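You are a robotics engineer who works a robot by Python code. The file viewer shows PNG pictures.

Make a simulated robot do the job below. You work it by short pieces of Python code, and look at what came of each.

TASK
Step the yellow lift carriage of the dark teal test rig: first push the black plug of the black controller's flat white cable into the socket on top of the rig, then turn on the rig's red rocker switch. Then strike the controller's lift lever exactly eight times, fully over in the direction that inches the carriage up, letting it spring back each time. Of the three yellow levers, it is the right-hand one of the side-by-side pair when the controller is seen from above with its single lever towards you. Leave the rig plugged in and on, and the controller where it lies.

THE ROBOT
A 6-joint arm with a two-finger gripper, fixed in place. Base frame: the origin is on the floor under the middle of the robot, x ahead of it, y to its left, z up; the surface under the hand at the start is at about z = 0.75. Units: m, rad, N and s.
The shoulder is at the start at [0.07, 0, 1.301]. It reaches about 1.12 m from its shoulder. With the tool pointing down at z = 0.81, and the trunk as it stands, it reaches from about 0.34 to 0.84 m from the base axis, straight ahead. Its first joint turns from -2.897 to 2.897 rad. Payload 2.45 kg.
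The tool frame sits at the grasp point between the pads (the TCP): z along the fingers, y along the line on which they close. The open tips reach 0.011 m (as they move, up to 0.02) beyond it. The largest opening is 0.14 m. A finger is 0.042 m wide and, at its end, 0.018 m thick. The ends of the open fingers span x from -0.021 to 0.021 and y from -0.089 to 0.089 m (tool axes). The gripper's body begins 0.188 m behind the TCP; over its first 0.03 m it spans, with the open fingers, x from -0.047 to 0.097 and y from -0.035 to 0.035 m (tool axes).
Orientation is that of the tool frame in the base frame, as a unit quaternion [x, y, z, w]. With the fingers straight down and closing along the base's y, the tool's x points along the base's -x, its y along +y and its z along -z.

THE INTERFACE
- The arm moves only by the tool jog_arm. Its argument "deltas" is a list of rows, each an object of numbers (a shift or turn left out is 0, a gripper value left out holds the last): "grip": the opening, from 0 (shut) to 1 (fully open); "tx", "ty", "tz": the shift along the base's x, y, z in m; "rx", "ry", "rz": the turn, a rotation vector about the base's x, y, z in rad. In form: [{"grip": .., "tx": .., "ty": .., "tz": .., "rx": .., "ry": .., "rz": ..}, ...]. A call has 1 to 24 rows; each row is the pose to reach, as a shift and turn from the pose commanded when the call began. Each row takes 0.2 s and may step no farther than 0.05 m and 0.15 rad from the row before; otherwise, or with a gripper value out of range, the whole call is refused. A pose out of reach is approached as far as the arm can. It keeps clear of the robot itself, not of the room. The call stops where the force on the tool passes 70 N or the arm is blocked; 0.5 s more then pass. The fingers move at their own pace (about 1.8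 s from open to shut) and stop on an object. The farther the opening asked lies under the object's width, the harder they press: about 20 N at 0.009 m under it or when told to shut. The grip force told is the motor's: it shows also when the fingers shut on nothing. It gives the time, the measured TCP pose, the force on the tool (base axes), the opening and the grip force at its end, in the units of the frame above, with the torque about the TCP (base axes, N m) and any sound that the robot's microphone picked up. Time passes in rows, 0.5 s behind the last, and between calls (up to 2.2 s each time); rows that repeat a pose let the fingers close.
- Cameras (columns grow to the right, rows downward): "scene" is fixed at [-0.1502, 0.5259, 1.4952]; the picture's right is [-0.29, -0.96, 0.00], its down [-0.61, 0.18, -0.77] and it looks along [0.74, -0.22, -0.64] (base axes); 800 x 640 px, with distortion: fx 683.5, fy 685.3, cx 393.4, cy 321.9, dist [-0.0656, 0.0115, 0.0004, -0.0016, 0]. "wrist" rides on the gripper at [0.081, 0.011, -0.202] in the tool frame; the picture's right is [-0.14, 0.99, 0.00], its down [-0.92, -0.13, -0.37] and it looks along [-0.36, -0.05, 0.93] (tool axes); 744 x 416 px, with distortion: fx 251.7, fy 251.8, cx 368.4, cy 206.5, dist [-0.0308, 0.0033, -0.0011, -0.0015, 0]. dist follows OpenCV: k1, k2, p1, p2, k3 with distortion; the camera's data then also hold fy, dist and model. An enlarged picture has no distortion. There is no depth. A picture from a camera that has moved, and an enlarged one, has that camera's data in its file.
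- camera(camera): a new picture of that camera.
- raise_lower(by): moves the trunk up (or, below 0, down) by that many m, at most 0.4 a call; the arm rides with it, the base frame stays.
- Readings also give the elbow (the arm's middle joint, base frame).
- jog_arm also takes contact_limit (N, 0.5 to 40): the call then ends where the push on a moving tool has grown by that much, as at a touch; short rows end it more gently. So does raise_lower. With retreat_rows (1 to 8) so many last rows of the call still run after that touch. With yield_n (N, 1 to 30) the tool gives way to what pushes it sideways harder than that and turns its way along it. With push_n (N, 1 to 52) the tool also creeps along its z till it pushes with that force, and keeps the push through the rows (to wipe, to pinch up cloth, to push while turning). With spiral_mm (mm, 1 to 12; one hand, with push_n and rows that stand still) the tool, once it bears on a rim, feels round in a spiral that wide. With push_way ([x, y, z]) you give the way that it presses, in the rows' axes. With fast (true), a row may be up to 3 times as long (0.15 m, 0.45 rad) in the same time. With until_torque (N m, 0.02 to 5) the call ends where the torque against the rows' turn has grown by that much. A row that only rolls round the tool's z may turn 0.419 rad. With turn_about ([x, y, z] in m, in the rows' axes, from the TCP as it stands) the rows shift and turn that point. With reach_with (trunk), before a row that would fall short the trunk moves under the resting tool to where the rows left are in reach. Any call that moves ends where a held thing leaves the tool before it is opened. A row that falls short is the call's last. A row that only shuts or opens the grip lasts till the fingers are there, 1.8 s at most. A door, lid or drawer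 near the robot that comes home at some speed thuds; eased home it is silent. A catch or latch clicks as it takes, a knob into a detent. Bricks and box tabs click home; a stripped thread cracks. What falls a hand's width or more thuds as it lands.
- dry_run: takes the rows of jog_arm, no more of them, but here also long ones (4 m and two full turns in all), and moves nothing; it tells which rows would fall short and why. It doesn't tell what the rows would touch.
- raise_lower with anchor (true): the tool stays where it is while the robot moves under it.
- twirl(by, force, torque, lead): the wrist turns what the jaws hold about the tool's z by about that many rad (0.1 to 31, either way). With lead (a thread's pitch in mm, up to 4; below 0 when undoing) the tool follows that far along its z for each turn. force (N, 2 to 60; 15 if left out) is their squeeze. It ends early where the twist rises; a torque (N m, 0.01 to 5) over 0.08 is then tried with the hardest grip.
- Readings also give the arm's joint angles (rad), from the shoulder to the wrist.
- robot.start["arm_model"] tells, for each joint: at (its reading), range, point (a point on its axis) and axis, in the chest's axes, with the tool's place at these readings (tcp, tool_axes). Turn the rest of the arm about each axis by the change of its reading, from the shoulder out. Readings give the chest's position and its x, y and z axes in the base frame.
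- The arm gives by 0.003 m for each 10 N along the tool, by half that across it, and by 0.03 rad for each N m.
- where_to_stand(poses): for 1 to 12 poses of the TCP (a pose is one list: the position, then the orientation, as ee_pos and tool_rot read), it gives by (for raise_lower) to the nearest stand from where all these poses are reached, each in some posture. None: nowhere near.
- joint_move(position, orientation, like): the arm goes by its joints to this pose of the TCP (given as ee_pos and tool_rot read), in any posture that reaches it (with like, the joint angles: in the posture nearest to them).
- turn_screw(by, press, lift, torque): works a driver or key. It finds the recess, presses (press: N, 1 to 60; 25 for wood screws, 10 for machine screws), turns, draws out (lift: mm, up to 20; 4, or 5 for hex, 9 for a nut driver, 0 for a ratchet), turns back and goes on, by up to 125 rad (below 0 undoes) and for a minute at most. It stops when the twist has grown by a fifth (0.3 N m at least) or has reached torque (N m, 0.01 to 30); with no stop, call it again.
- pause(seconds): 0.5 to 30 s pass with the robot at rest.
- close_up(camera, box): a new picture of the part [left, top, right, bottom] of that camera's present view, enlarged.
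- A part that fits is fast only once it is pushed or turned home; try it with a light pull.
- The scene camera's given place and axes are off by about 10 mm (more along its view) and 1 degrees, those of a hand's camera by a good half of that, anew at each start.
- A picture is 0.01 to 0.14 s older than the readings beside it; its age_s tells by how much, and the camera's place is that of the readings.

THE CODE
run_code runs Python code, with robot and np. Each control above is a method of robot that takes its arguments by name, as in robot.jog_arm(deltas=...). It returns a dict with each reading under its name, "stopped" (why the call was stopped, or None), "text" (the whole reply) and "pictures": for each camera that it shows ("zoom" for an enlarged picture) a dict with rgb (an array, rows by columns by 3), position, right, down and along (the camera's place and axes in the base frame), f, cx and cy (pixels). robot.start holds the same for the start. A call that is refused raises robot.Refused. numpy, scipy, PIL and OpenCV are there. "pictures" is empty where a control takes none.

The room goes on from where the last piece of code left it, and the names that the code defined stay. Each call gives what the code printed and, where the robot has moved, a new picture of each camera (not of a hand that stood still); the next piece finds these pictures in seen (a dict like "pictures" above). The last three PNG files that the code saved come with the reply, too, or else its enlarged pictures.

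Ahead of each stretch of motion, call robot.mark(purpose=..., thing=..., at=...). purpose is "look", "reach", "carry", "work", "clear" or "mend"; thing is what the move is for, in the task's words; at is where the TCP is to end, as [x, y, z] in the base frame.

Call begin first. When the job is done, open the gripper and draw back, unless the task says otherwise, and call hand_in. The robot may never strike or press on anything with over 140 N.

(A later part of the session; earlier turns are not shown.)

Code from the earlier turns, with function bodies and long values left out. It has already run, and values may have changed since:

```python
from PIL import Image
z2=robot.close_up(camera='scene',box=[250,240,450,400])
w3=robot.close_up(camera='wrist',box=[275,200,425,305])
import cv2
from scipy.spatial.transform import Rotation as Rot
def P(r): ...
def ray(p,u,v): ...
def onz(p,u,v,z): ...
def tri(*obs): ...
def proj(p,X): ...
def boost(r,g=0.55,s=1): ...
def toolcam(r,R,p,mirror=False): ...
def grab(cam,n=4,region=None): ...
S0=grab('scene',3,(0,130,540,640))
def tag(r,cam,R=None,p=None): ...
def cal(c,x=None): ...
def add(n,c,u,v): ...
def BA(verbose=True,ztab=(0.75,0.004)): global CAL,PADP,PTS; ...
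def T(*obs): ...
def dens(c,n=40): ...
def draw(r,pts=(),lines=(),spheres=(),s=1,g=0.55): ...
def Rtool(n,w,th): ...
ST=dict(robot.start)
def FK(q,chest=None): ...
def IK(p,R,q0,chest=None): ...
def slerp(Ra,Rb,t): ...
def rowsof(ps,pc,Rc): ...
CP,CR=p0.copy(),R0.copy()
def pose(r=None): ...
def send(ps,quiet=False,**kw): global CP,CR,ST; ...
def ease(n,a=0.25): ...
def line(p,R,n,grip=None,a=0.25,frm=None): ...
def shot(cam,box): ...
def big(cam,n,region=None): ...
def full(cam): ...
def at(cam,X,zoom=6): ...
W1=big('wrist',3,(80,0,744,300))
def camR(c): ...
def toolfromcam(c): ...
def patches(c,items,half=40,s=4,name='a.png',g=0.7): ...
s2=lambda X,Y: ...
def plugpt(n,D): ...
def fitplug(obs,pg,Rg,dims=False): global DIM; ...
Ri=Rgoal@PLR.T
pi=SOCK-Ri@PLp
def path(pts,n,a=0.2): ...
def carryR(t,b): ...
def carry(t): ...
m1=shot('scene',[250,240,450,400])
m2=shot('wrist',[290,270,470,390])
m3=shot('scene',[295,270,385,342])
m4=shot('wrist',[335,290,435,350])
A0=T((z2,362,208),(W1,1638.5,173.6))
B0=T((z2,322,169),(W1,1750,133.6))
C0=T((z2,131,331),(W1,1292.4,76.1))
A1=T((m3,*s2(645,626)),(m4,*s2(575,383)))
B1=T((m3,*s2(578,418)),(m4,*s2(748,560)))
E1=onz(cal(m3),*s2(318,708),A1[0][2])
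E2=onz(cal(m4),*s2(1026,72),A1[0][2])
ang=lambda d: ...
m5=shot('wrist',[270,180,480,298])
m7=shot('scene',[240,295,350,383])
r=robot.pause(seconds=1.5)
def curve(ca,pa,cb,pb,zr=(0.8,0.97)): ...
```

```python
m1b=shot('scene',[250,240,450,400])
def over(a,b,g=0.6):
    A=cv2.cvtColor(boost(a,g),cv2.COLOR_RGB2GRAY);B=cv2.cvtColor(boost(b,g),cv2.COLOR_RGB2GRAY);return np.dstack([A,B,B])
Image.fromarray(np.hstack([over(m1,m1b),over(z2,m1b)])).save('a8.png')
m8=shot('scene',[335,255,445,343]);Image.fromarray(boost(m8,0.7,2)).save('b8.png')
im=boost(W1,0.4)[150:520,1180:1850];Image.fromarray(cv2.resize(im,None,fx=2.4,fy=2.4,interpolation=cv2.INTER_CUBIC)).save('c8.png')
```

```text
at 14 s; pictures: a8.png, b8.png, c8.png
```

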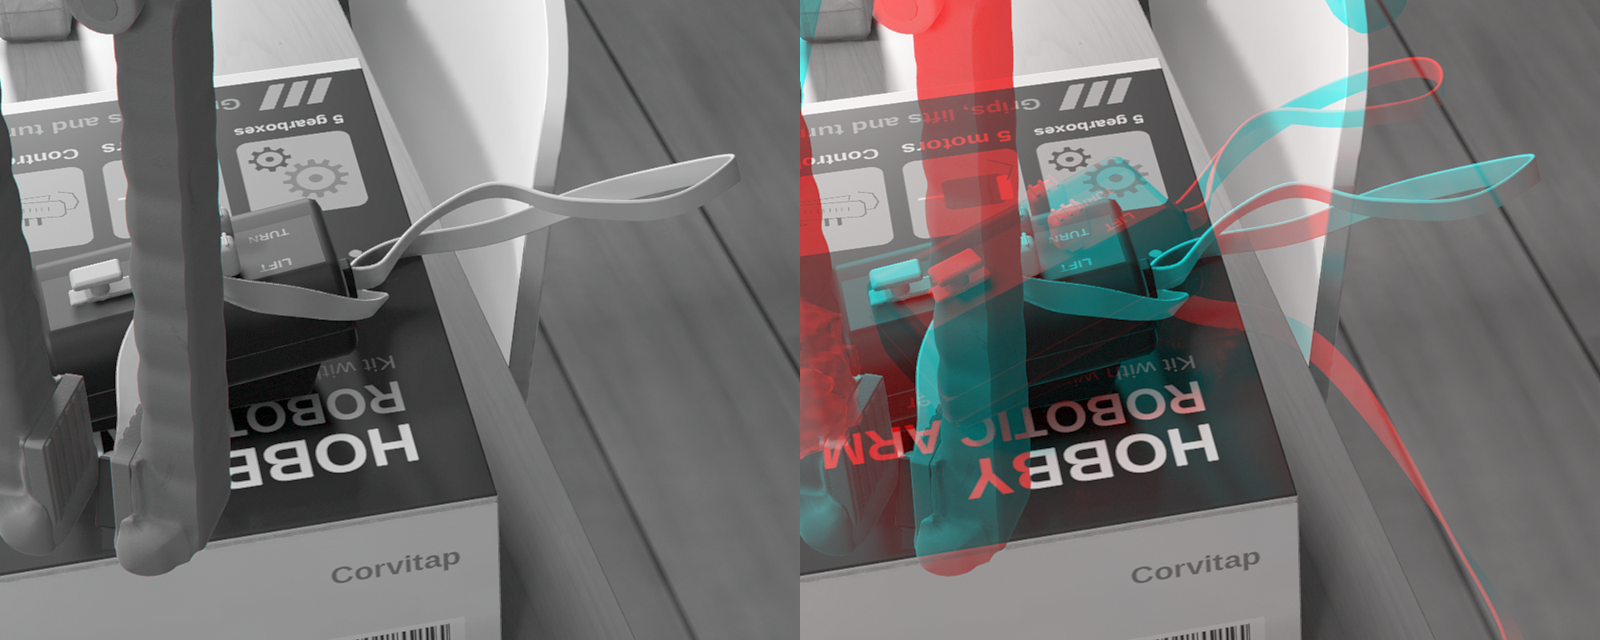

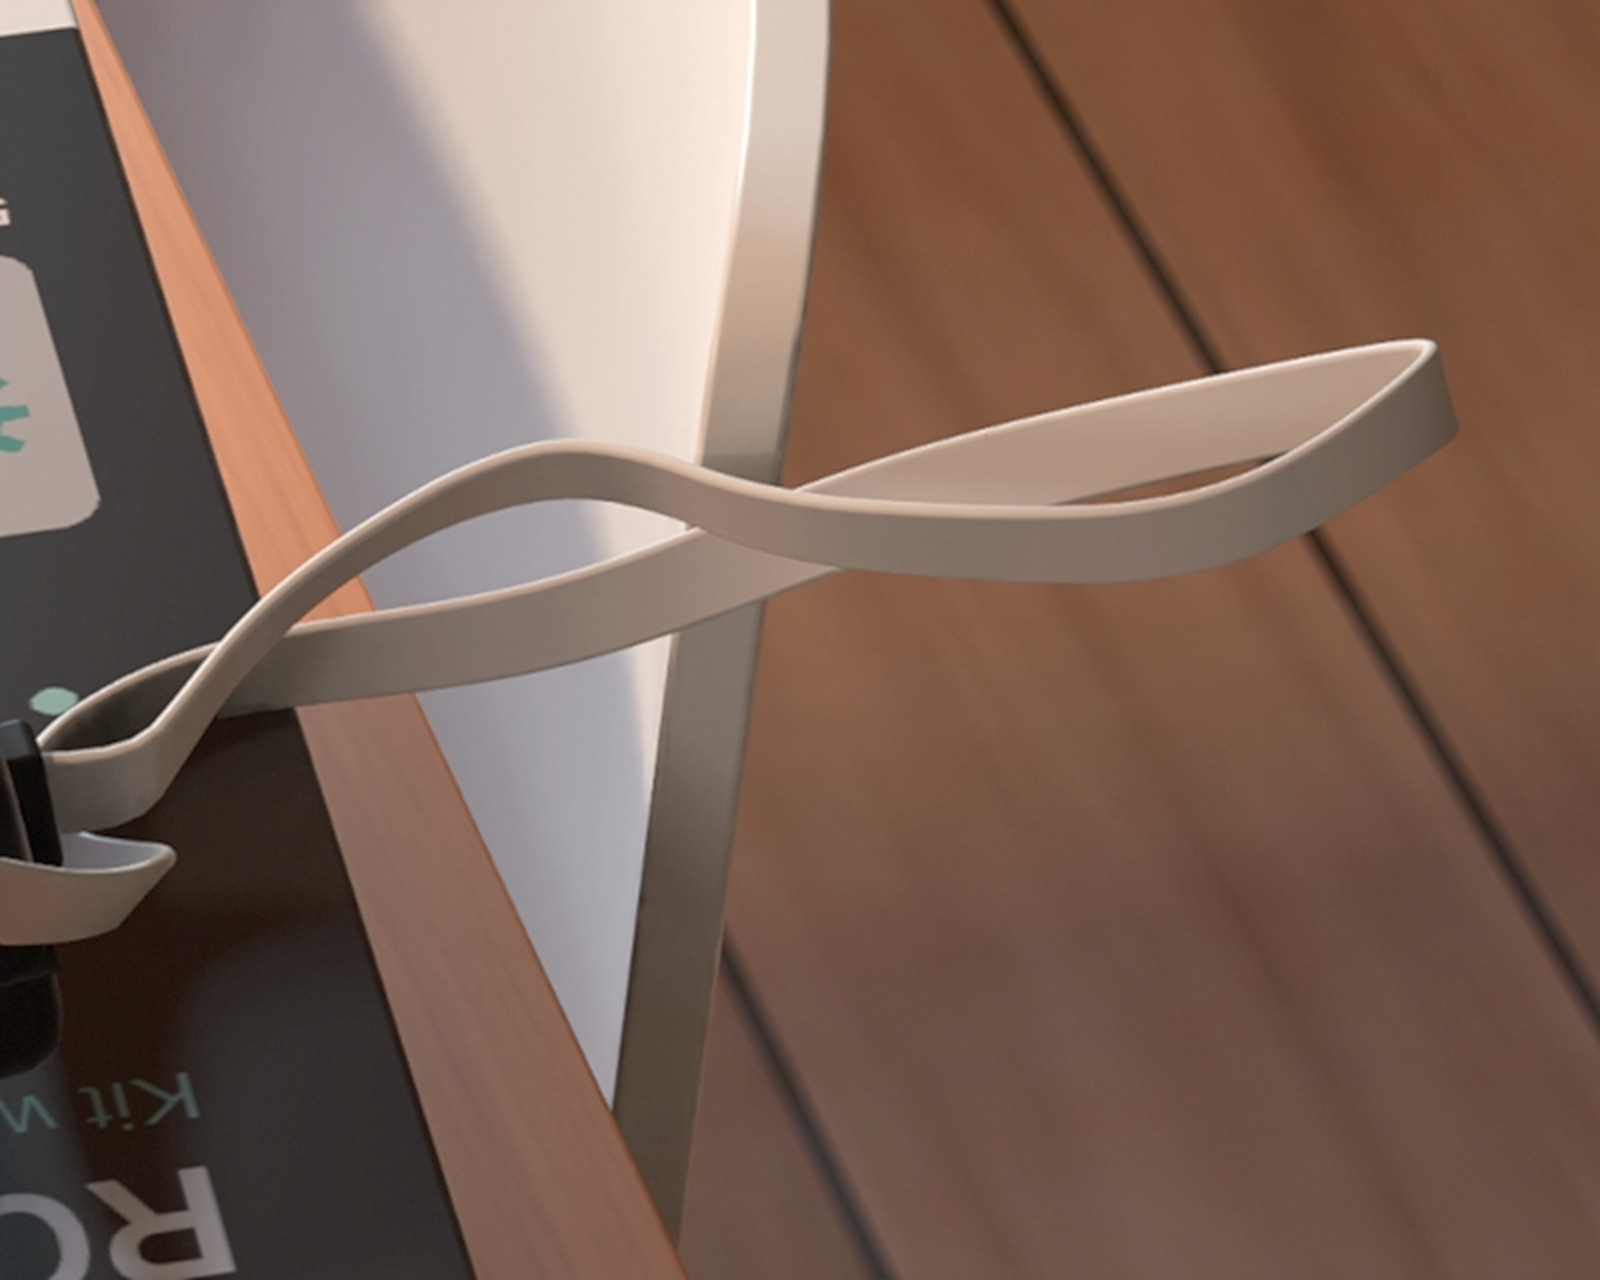

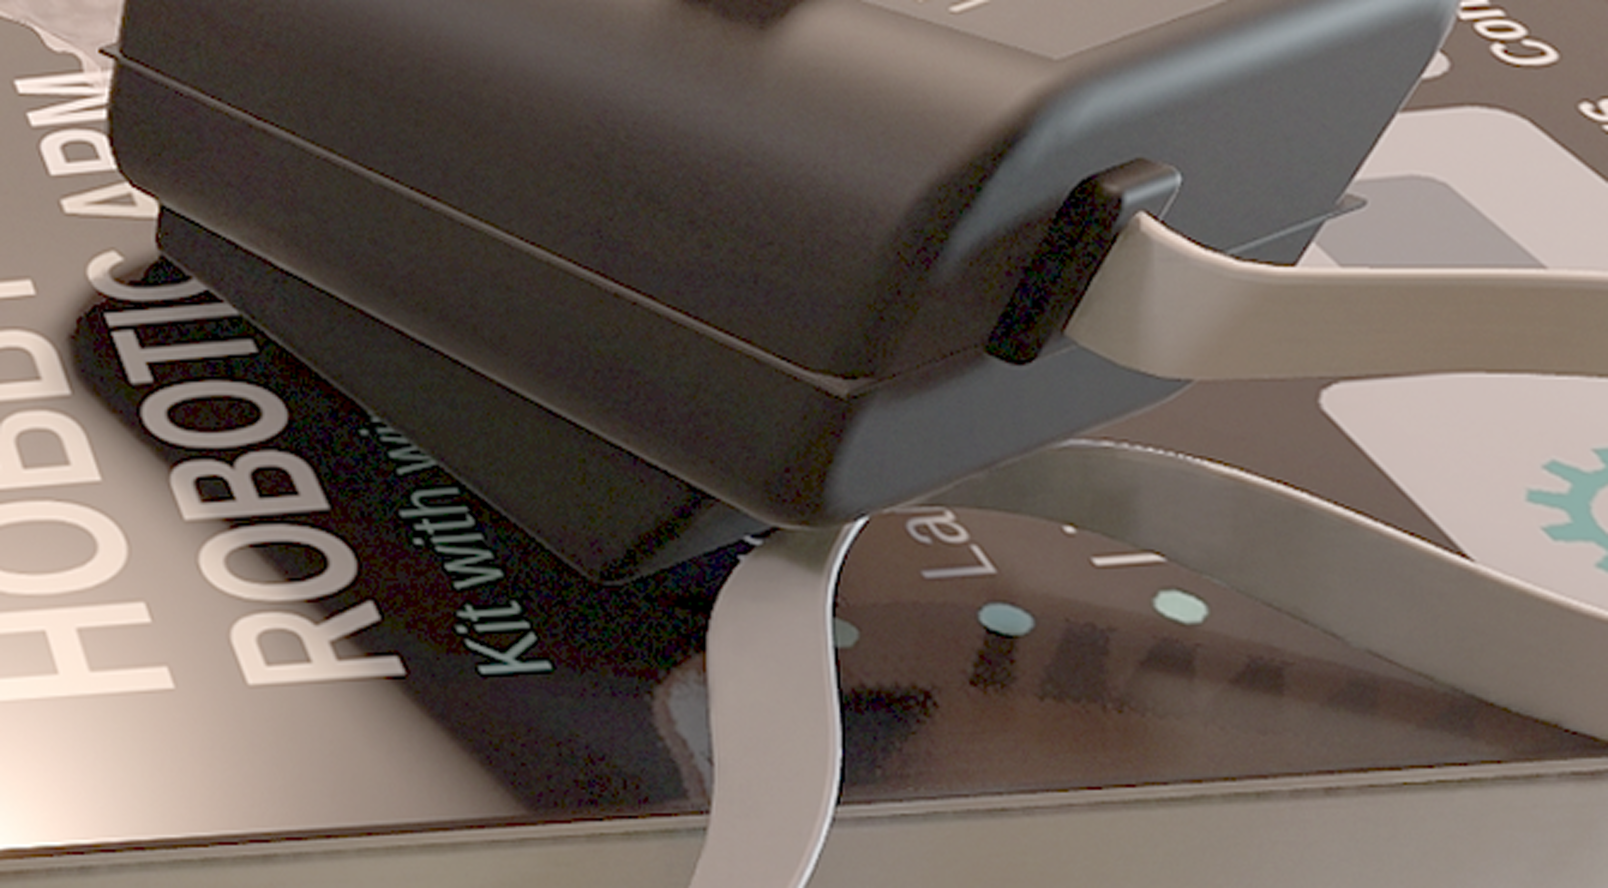

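```python
Ra=CR.copy();Pa=CP.copy()
Rb=Rot.from_rotvec([0,0,np.radians(25)]).as_matrix()@Ra;Pb=np.array([0.28,0.32,0.915])
robot.mark(purpose='mend',thing='flat white cable',at=Pb.tolist())
r=send(line(Pa+(Pb-Pa)*0.42+[0.008,-0.012,0],slerp(Ra,Rb,0.6),14,a=0.15))
def ctl(name):
    global mS,mW
    mS=shot('scene',[250,240,450,400]);mW=at('wrist',[0.6,0.36,0.88],3)
    Image.fromarray(np.hstack([boost(mS),over(m1b,mS)])).save(name+'s.png');Image.fromarray(boost(mW,s=2)).save(name+'w.png')
ctl('n1')
```

```text
time_s: 17.6
ee_pos: [0.3869, 0.3944, 0.9396]
tool_rot: [0.138, 0.99, 0.012, 0.004]
ft_force: [-0.1, 0.3, -0.3]
ft_torque: [0.03, 0.04, -0.01]
gripper_width: 0.0151
finger_force: 19.5
joint angles: [-0.892, 0.71, 0.0, 2.002, 0.016, 0.405, 1.152]
elbow: [0.2602, 0.2338, 1.5917]
joints allow a turn about the tool's z of: [1.745, -4.189]
trunk travel left (down, up): [-0.111, 0.119]
chest position: [0.0398, -0.0001, 1.3012]
chest axes: [[1.0, 0.0, 0.0], [0.0, 1.0, 0.0001], [0.0, -0.0001, 1.0]]
stopped: None | err [0.0002 0.0003 0.0009] [-0.0008  0.0004  0.0046]
at 18 s; pictures: scene, wrist, n1s.png, n1w.png
```

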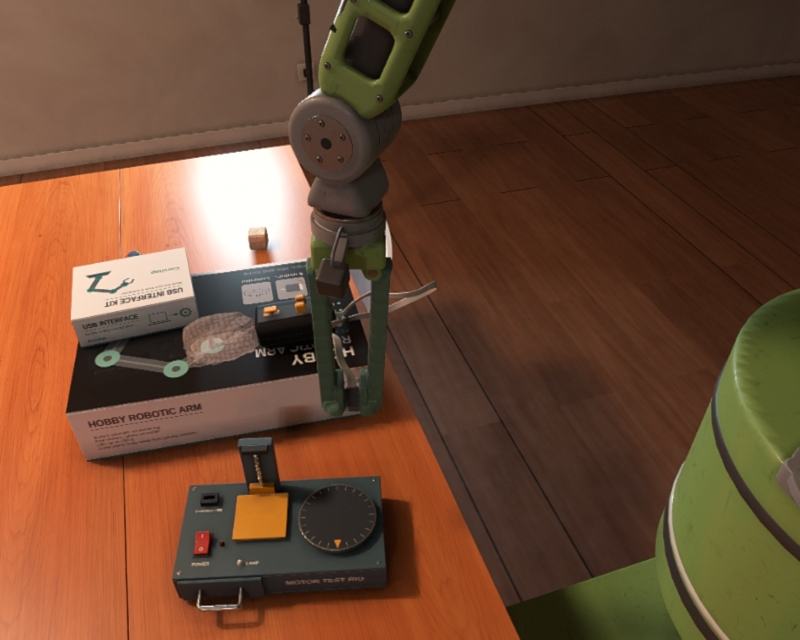

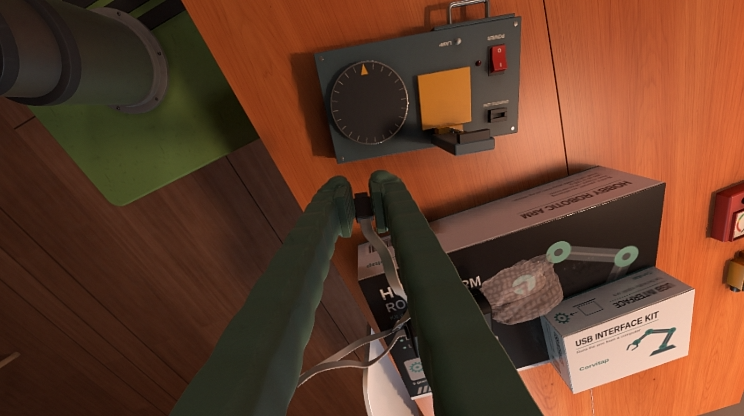

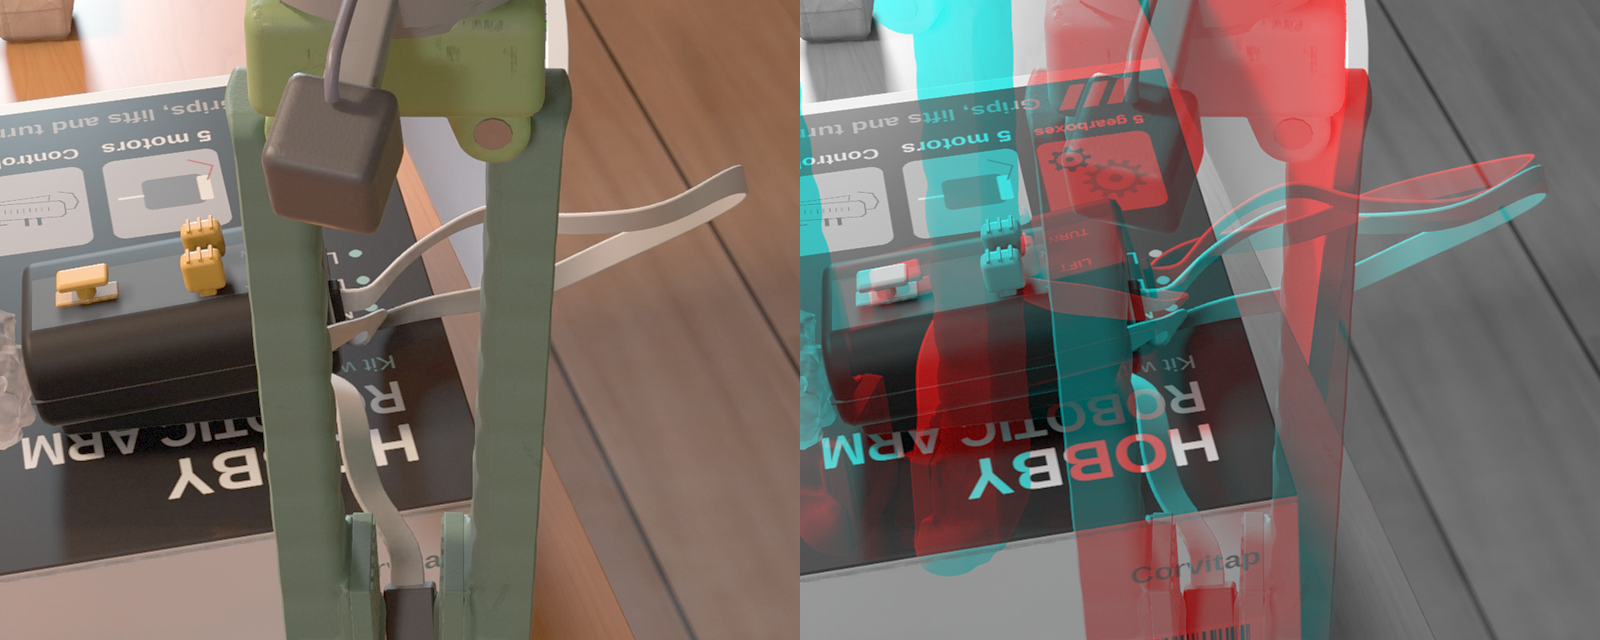

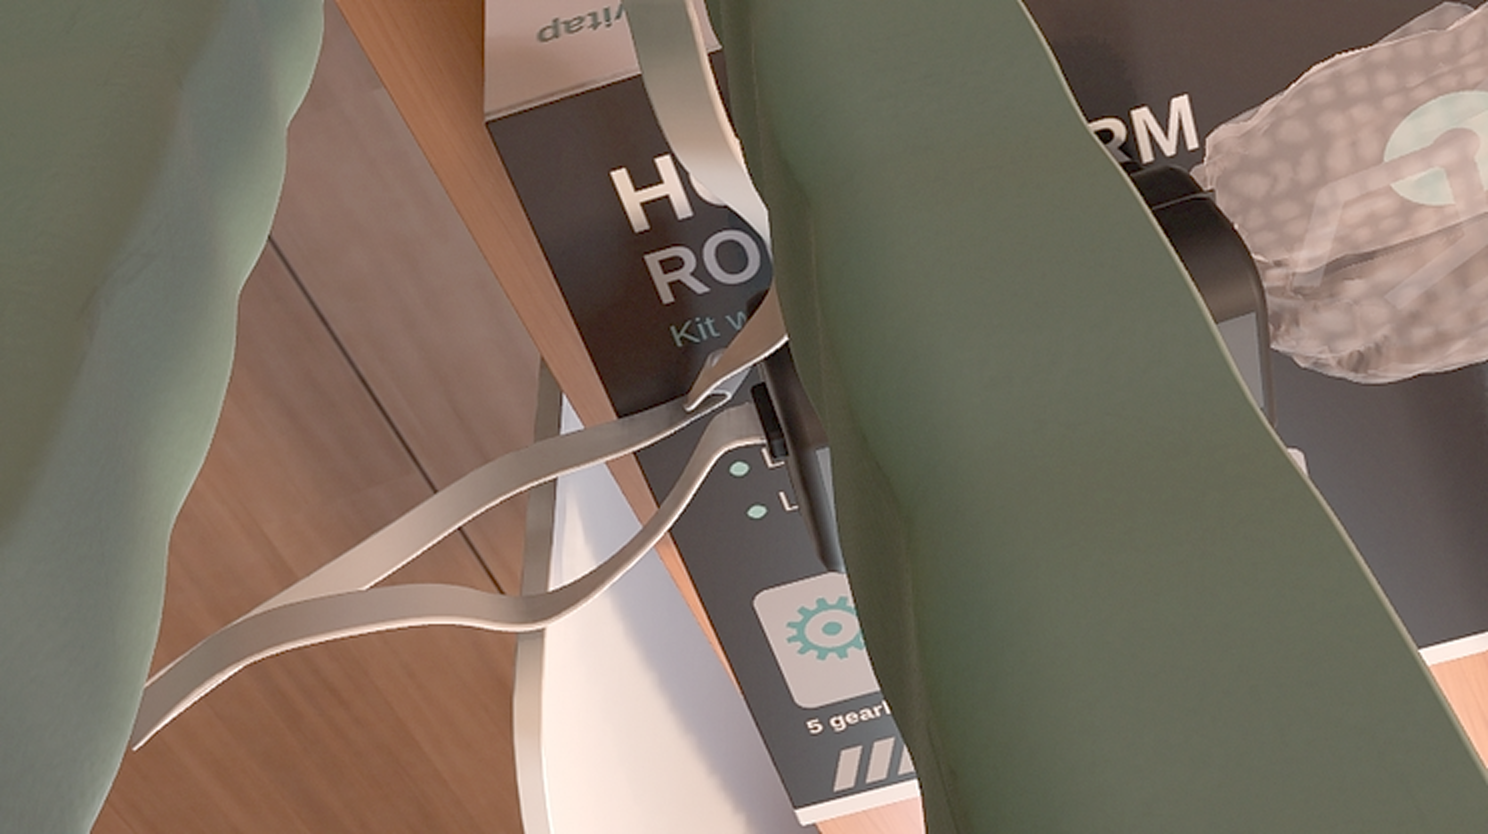

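```python
def cpose(c,single,lift,turn):
    c=cal(c);a=onz(c,*single,0.9105);b=onz(c,*lift,0.9235);d=onz(c,*turn,0.9235)
    print('single',a,'lift',b,'turn',d,'axis',ang((b+d)/2-a),ang(d-b)-90,'mid',((b+d)/2+a)/2)
cpose(z2,(155,264),(266,210),(244,187))
cpose(mS,(82,273),(203,254),(203,225))
e1=onz(cal(mS),44,320,0.8957);e2=onz(cal(mS),247,292,0.9035);print('edge',e1,ang(e2-e1))
e1=onz(cal(z2),131,331,0.8957);e2=onz(cal(z2),362,208,0.9053);print('edge0',e1,ang(e2-e1))
m3=shot('scene',[305,285,395,357]);m4=shot('wrist',[345,285,445,342]);m5=shot('wrist',[280,180,490,298])
Image.fromarray(boost(m3,s=2)).save('a9.png');Image.fromarray(np.vstack([boost(m5,s=2),boost(m4,s=2)])).save('b9.png')
```

```text
single [0.6071 0.4277 0.9105] lift [0.609  0.3866 0.9235] turn [0.6247 0.391  0.9235] axis -75.92327180794045 -74.0914769076686 mid [0.6119 0.4083 0.917 ]
single [0.6097 0.453  0.9105] lift [0.5909 0.4129 0.9235] turn [0.6071 0.4095 0.9235] axis -104.39012309711372 -101.68906233148478 mid [0.6043 0.4321 0.917 ]
edge [0.6064 0.4687 0.8957] -102.73552343684415
edge0 [0.5912 0.4407 0.8957] -70.5020269464251
at 20 s; pictures: a9.png, b9.png
```

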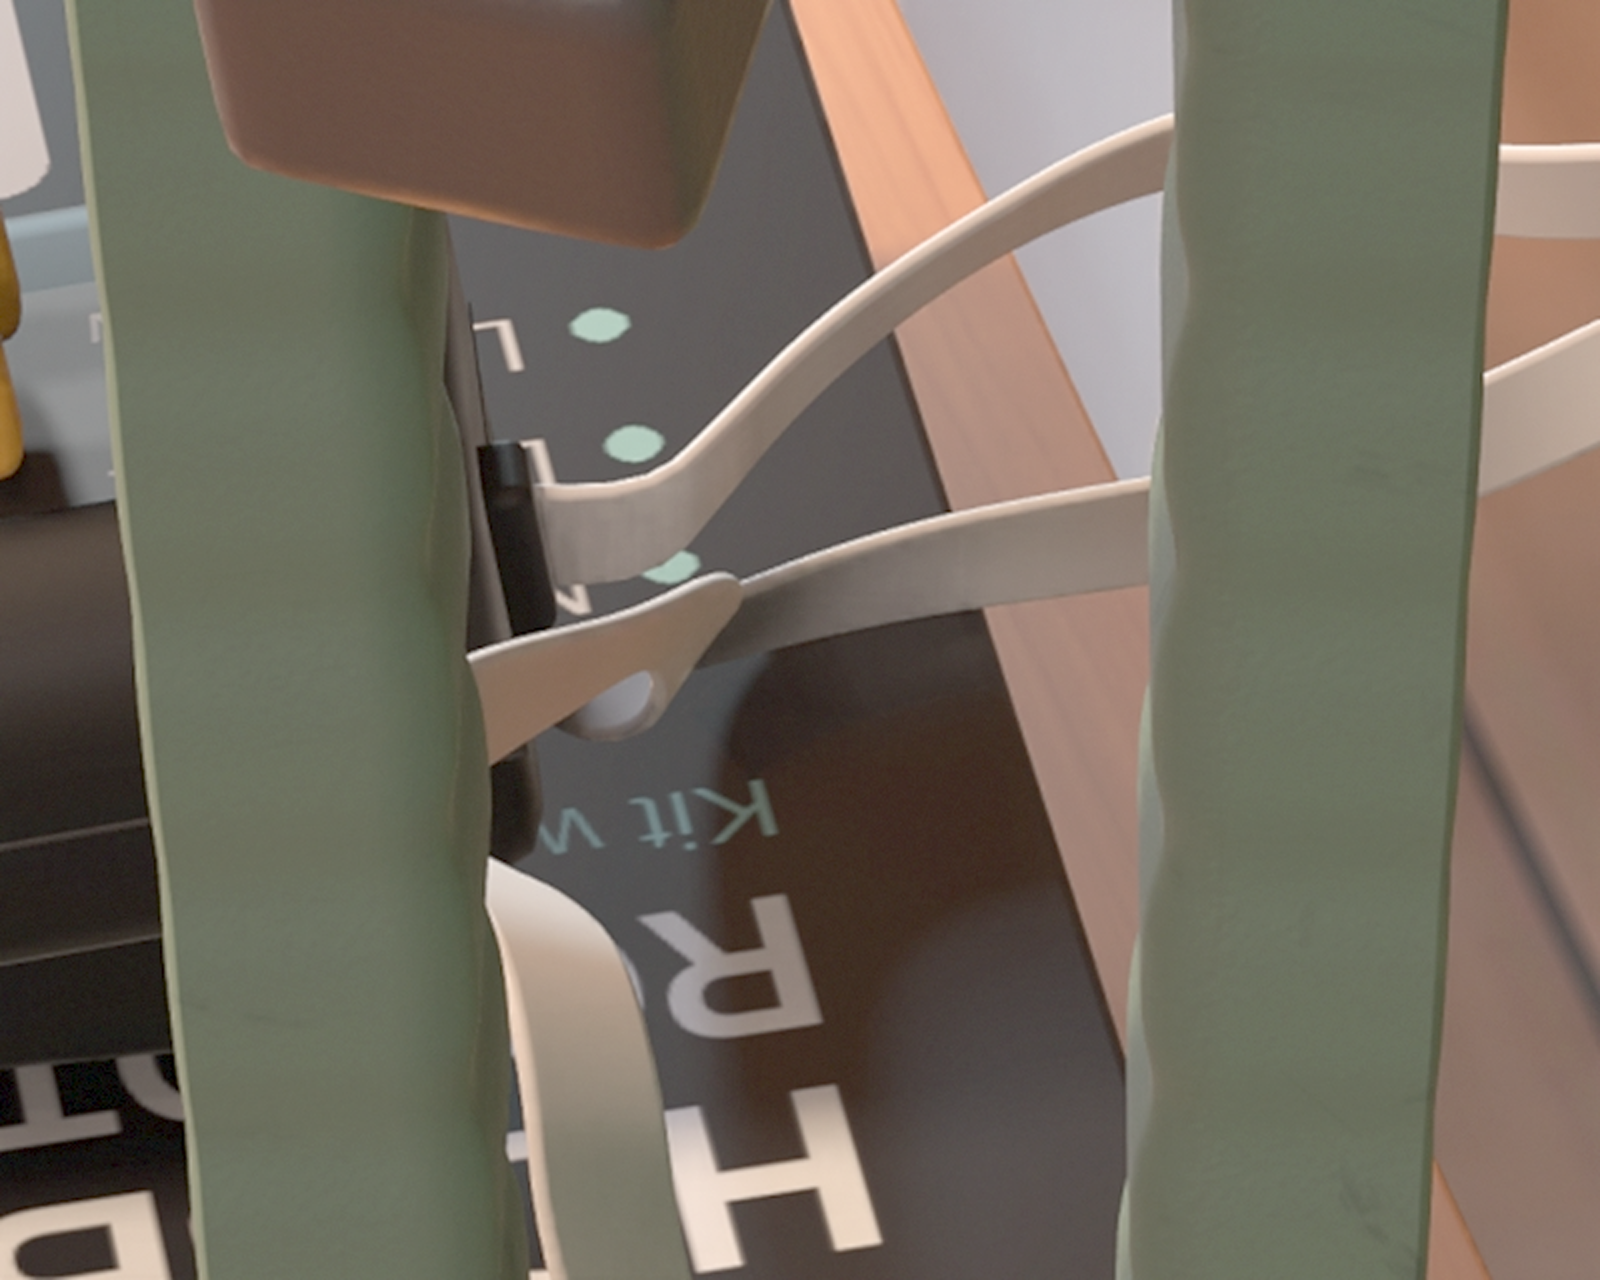

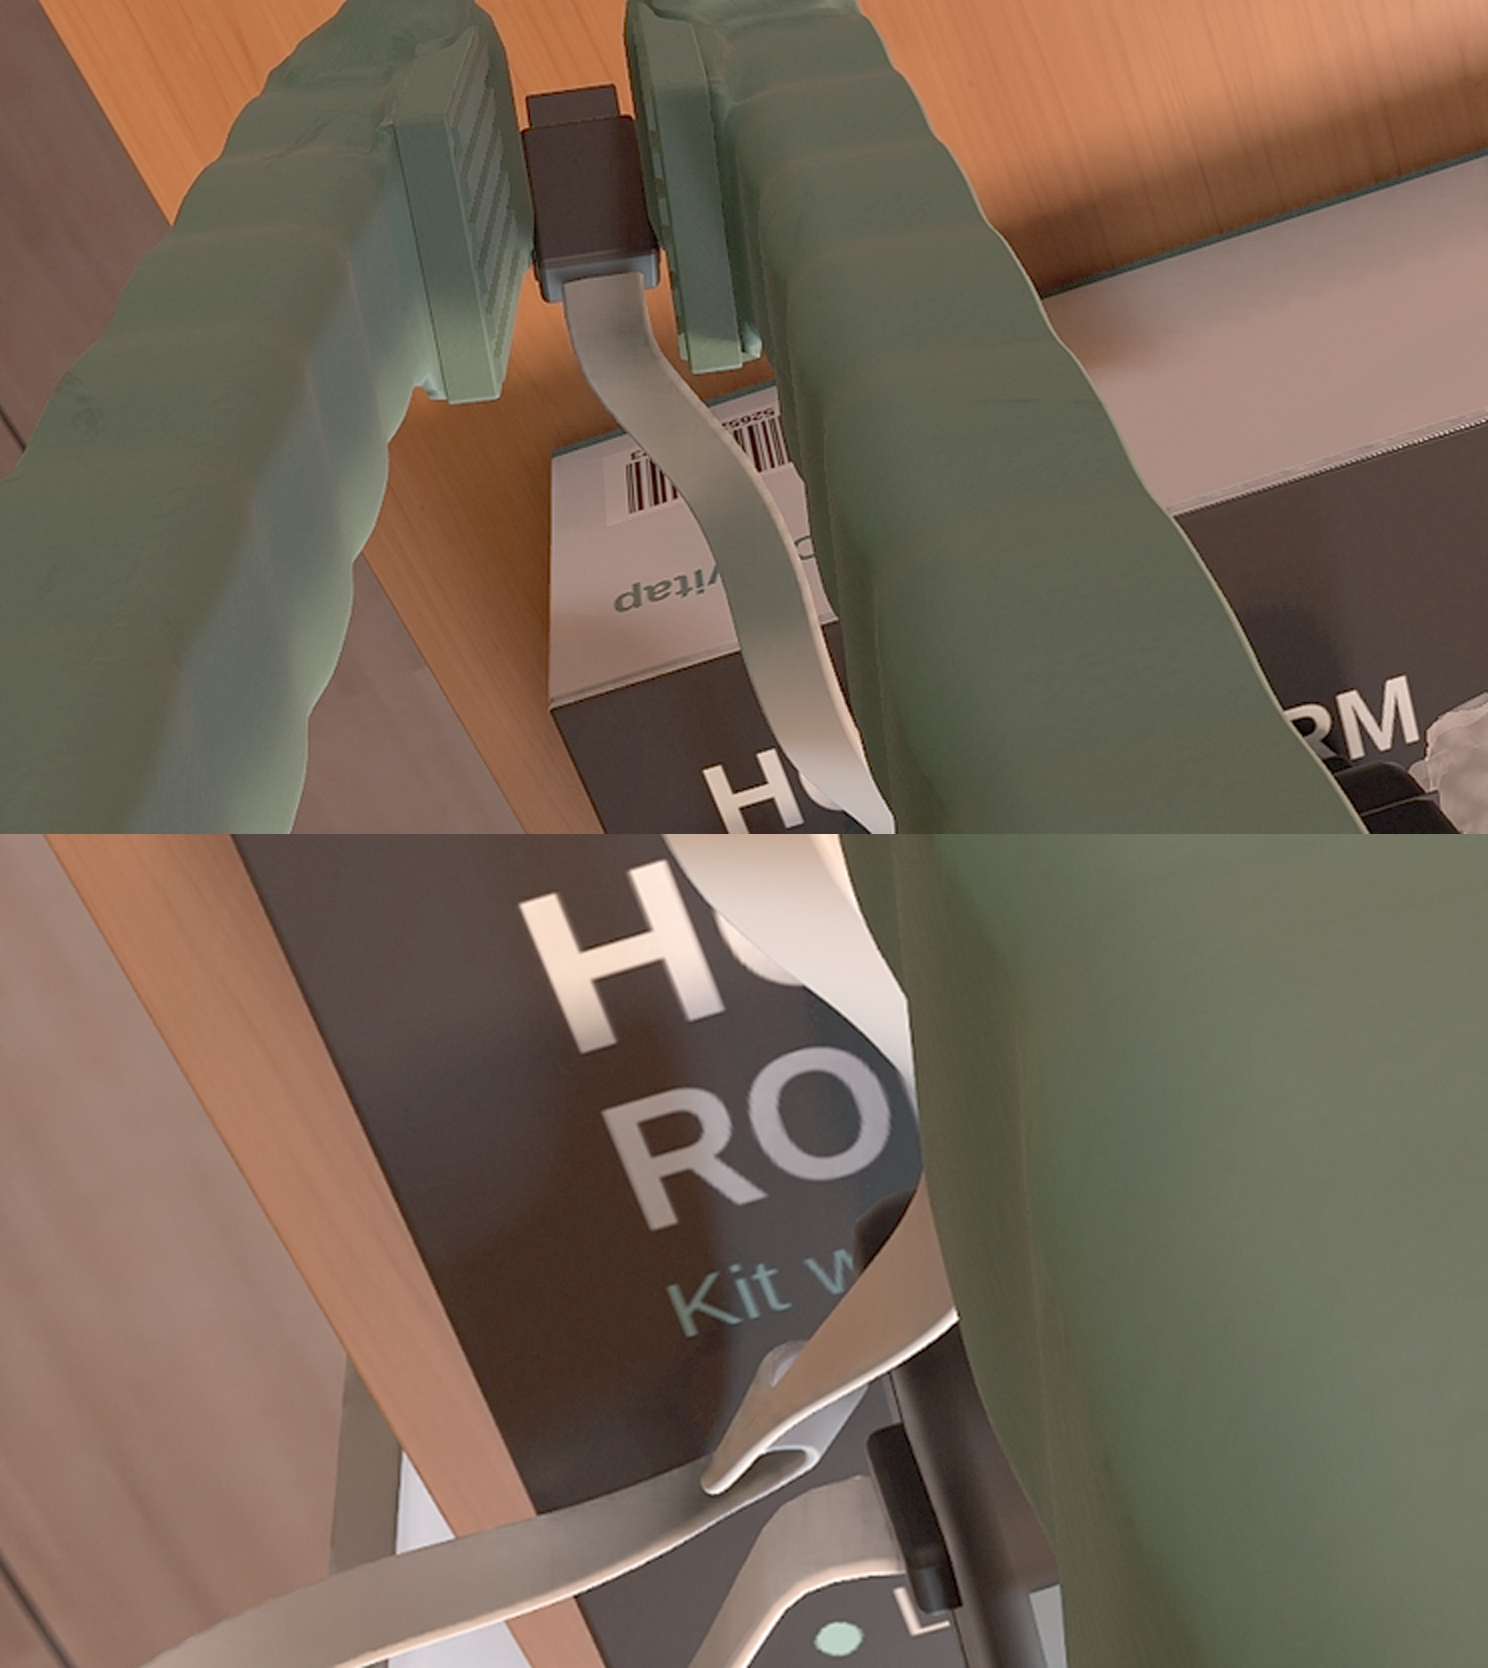

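```python
mS2=shot('scene',[250,240,450,400])
Image.fromarray(over(mS,mS2)).resize((1600,1280)).save('a10.png')
bw0=S0;bw=shot('scene',[160,280,310,400])
c=bw;M=np.array([[c['f']/S0['f'],0,c['cx']-S0['cx']*c['f']/S0['f']],[0,c['f']/S0['f'],c['cy']-S0['cy']*c['f']/S0['f']]])
def asview(src,c):
    s=c['f']/src['f'];M=np.array([[s,0,c['cx']-src['cx']*s],[0,s,c['cy']-src['cy']*s]])
    d=dict(c);d['rgb']=cv2.warpAffine(src['rgb'],M,c['rgb'].shape[1::-1],flags=cv2.INTER_CUBIC);return d
Image.fromarray(over(asview(S0,bw),bw)).save('b10.png')
```

```text
at 23 s; pictures: a10.png, b10.png
```

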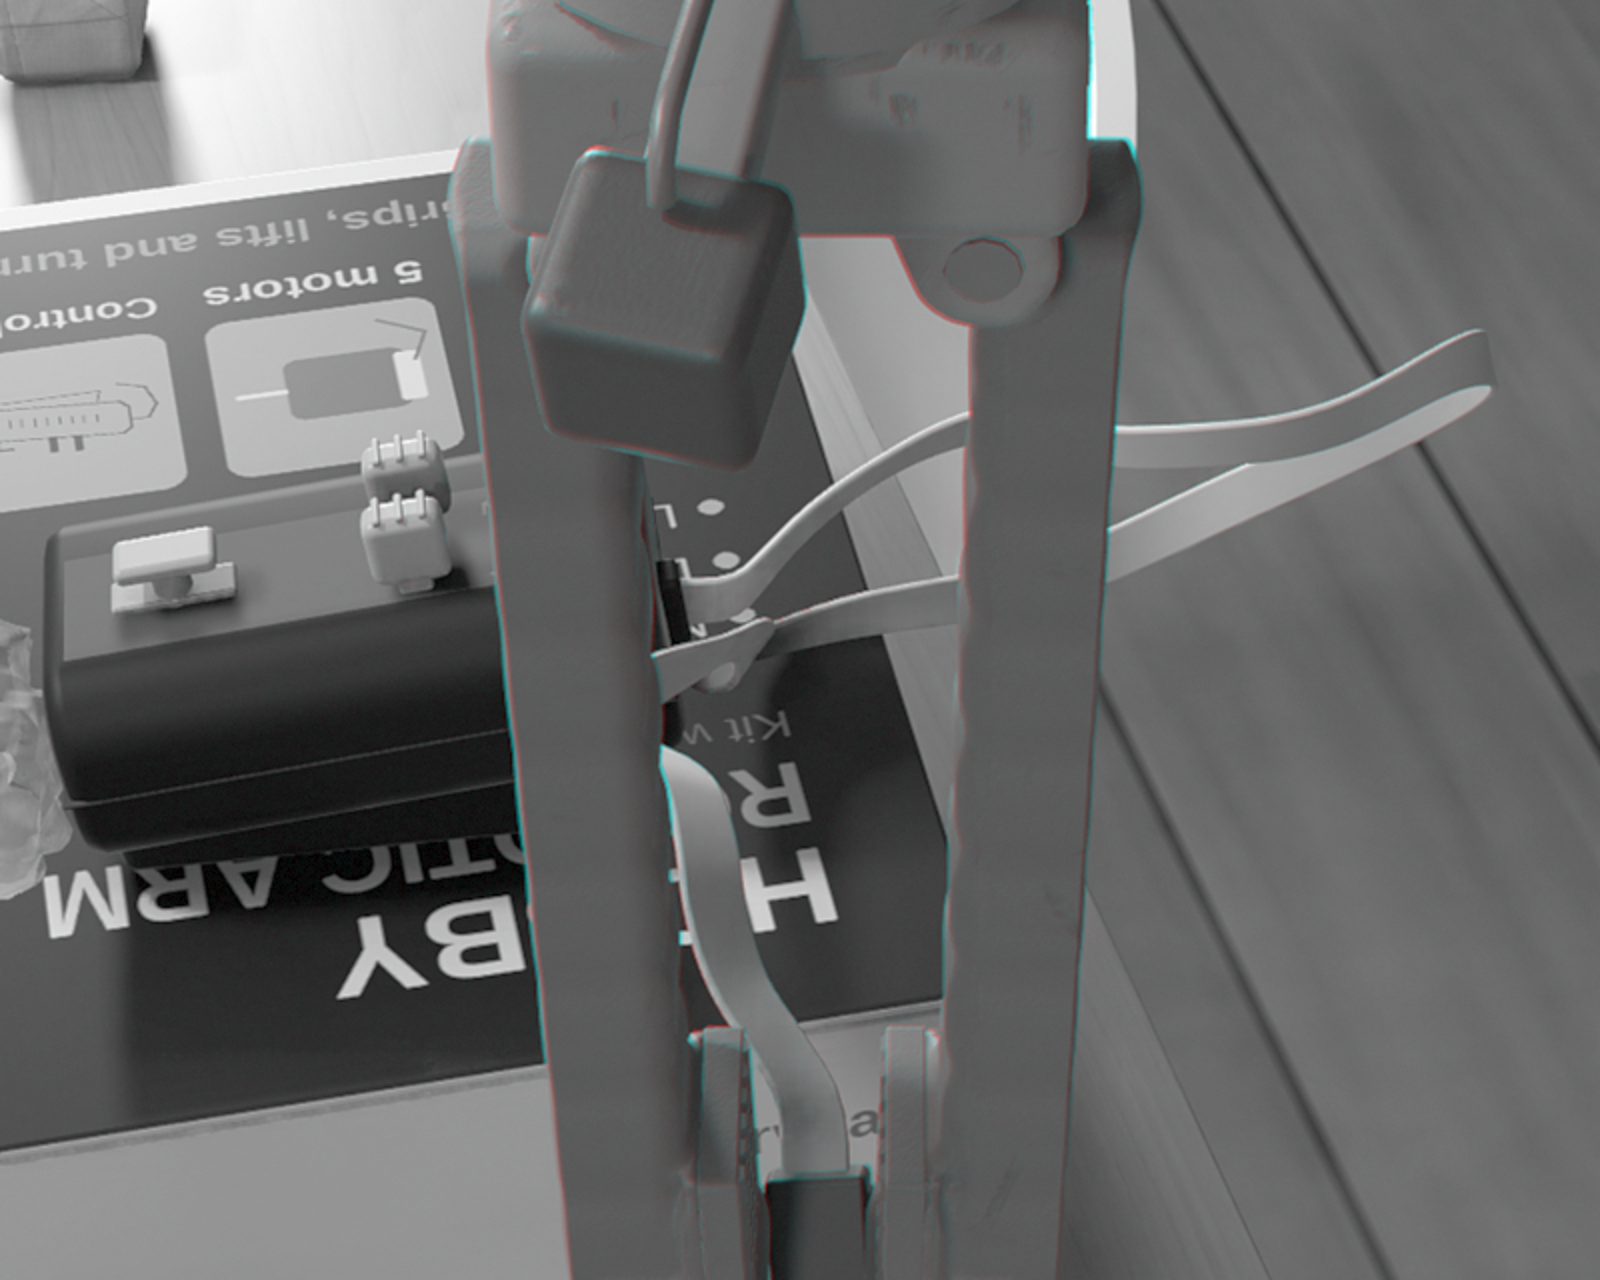

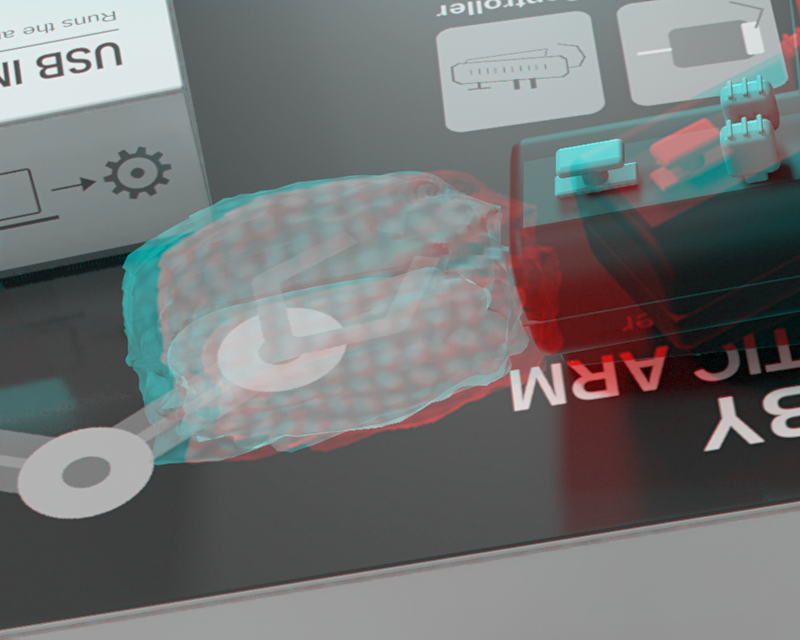

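```python
Pb=np.array([0.315,0.375,0.935]);Rb=slerp(CR,Ri,0.0)
q,_=IK(Pb,Rb,np.array(ST['joint angles']));print(q)
robot.mark(purpose='mend',thing='flat white cable',at=Pb.tolist())
r=send(line(Pb,Rb,14,a=0.15))
m1b=mS2;ctl('n2')
```

```text
[-0.9896  0.6504  0.      2.1792  0.0111  0.2859  1.2606]
time_s: 26.3
ee_pos: [0.3152, 0.3742, 0.9347]
tool_rot: [0.138, 0.99, 0.012, 0.005]
ft_force: [0.6, -0.1, -0.5]
ft_torque: [0.02, 0.0, 0.01]
gripper_width: 0.0146
finger_force: 20.0
joint angles: [-0.991, 0.651, 0.0, 2.18, 0.012, 0.284, 1.257]
elbow: [0.2261, 0.2372, 1.6094]
joints allow a turn about the tool's z of: [1.745, -4.189]
trunk travel left (down, up): [-0.111, 0.119]
chest position: [0.0398, 0.0, 1.3012]
chest axes: [[1.0, 0.0, 0.0], [0.0, 1.0, 0.0], [0.0, 0.0, 1.0]]
stopped: None | err [ 0.0002 -0.0008 -0.0003] [-0.0011 -0.0016  0.0046]
at 27 s; pictures: scene, wrist, n2s.png, n2w.png
```

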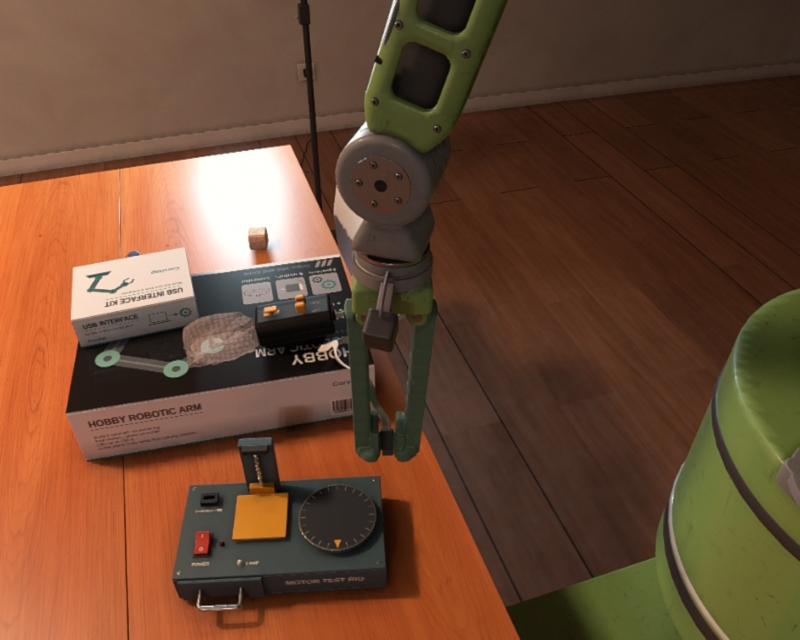

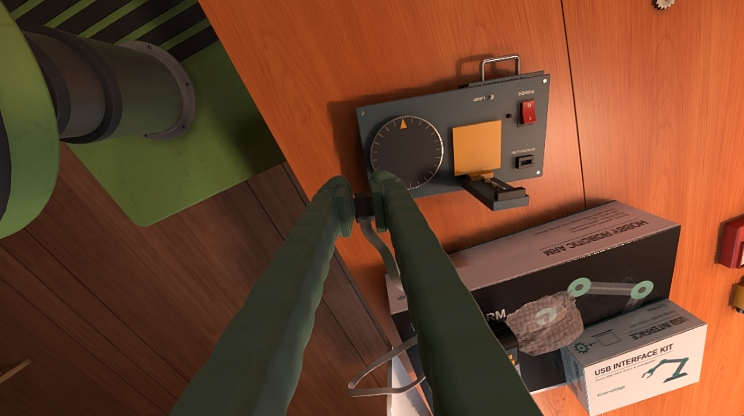

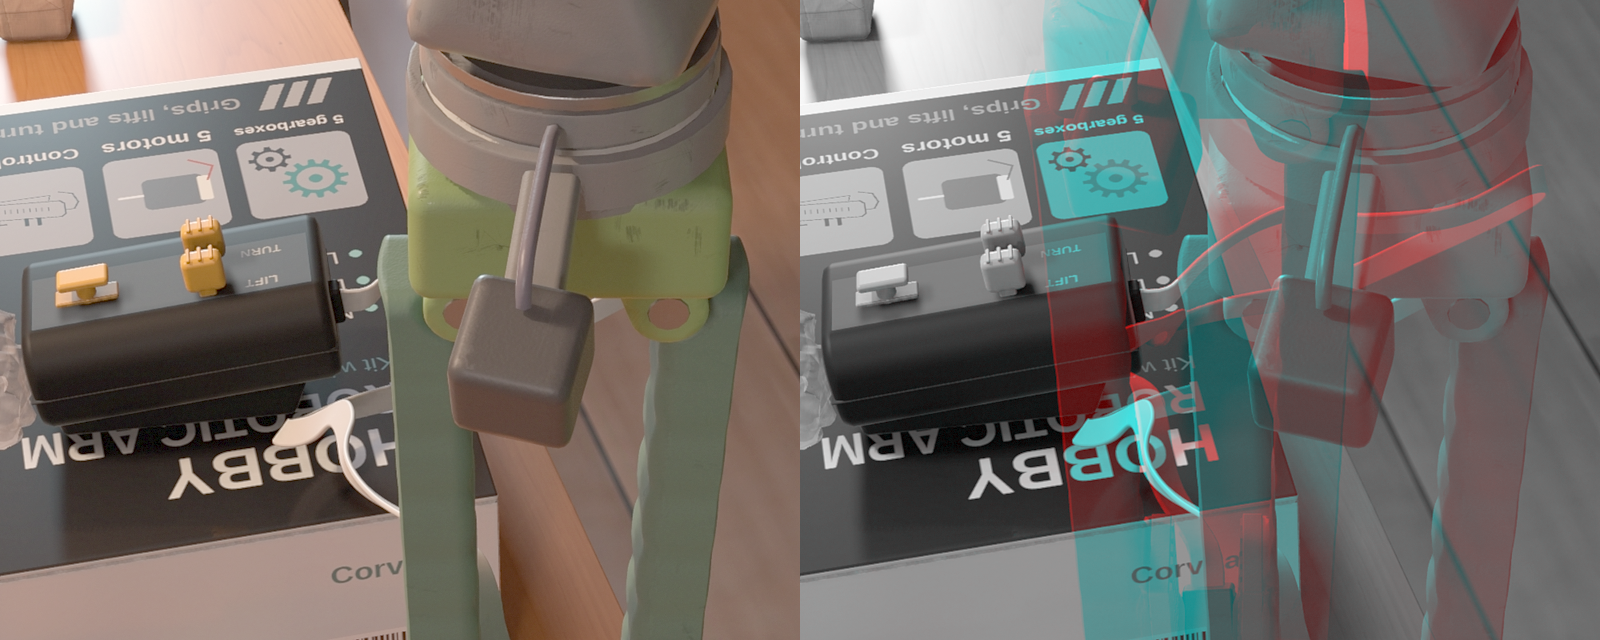

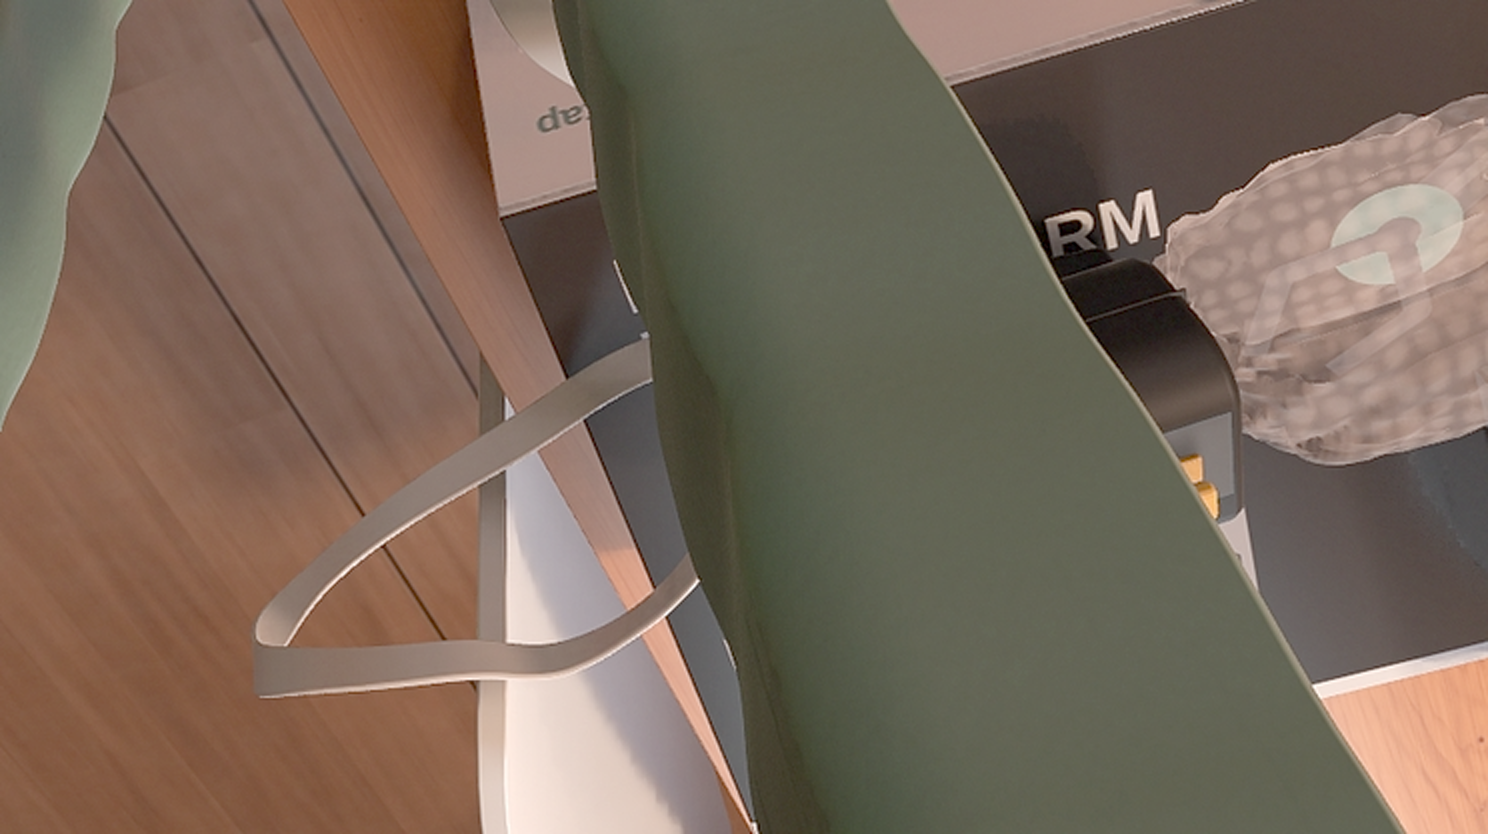

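```python
pts,ts=path([CP,[0.312,0.45,0.95],[0.33,0.535,0.955],[0.362,0.585,0.935],pi+[-0.002,0.004,0.075]],24,0.15)
Rs=[slerp(CR,Ri,(lambda u:u*u*(3-2*u))(np.clip((t-0.25)/0.75,0,1))) for t in ts]
q=np.array(ST['joint angles']);Q=[q]
for p,R in zip(pts,Rs): q,e=IK(p,R,q);Q.append(q)
Q=np.array(Q);print('min q6',Q[:,5].min().round(2),'max step',np.abs(np.diff(Q,axis=0)).max(0),Q[-1])
ps=list(zip(pts,Rs));d=robot.dry_run(deltas=rowsof(ps,CP,CR))['text'];print(d)
if Q[:,5].min()>0.25 and 'every row' in d:
    robot.mark(purpose='carry',thing='black plug',at=pi.tolist())
    r=send(ps)
    m1b=mS;mS=shot('scene',[250,240,450,400])
    h4=shot('wrist',[300,165,424,235]);h3=at('scene',pose()[0]+[0.02,0,-0.03],5)
    Image.fromarray(np.hstack([boost(mS),over(m1b,mS)])).save('n3.png');Image.fromarray(draw(h4,s=2)).save('n3w.png');Image.fromarray(draw(h3,s=2)).save('n3s.png')
```

```text
min q6 0.28 max step [0.0271 0.031  0.     0.0372 0.092  0.0254 0.0956] [-1.3185  1.0099  0.      1.6133 -0.9893  0.601   2.3539]
every row is in reach
time_s: 33.9
ee_pos: [0.3771, 0.5851, 0.8966]
tool_rot: [0.085, 0.963, 0.029, 0.255]
ft_force: [-0.1, -0.3, 0.1]
ft_torque: [-0.01, 0.01, -0.04]
gripper_width: 0.0146
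finger_force: 19.4
joint angles: [-1.319, 1.014, 0.0, 1.607, -0.986, 0.607, 2.349]
elbow: [0.1645, 0.3642, 1.4848]
joints allow a turn about the tool's z of: [0.698, -5.236]
trunk travel left (down, up): [-0.111, 0.119]
chest position: [0.0397, 0.0001, 1.3012]
chest axes: [[1.0, -0.0001, 0.0001], [0.0001, 1.0, -0.0001], [-0.0001, 0.0001, 1.0]]
stopped: None | err [0.0003 0.0001 0.0002] [-0.0047 -0.004   0.    ]
at 34 s; pictures: scene, wrist, n3.png, n3w.png, n3s.png
```

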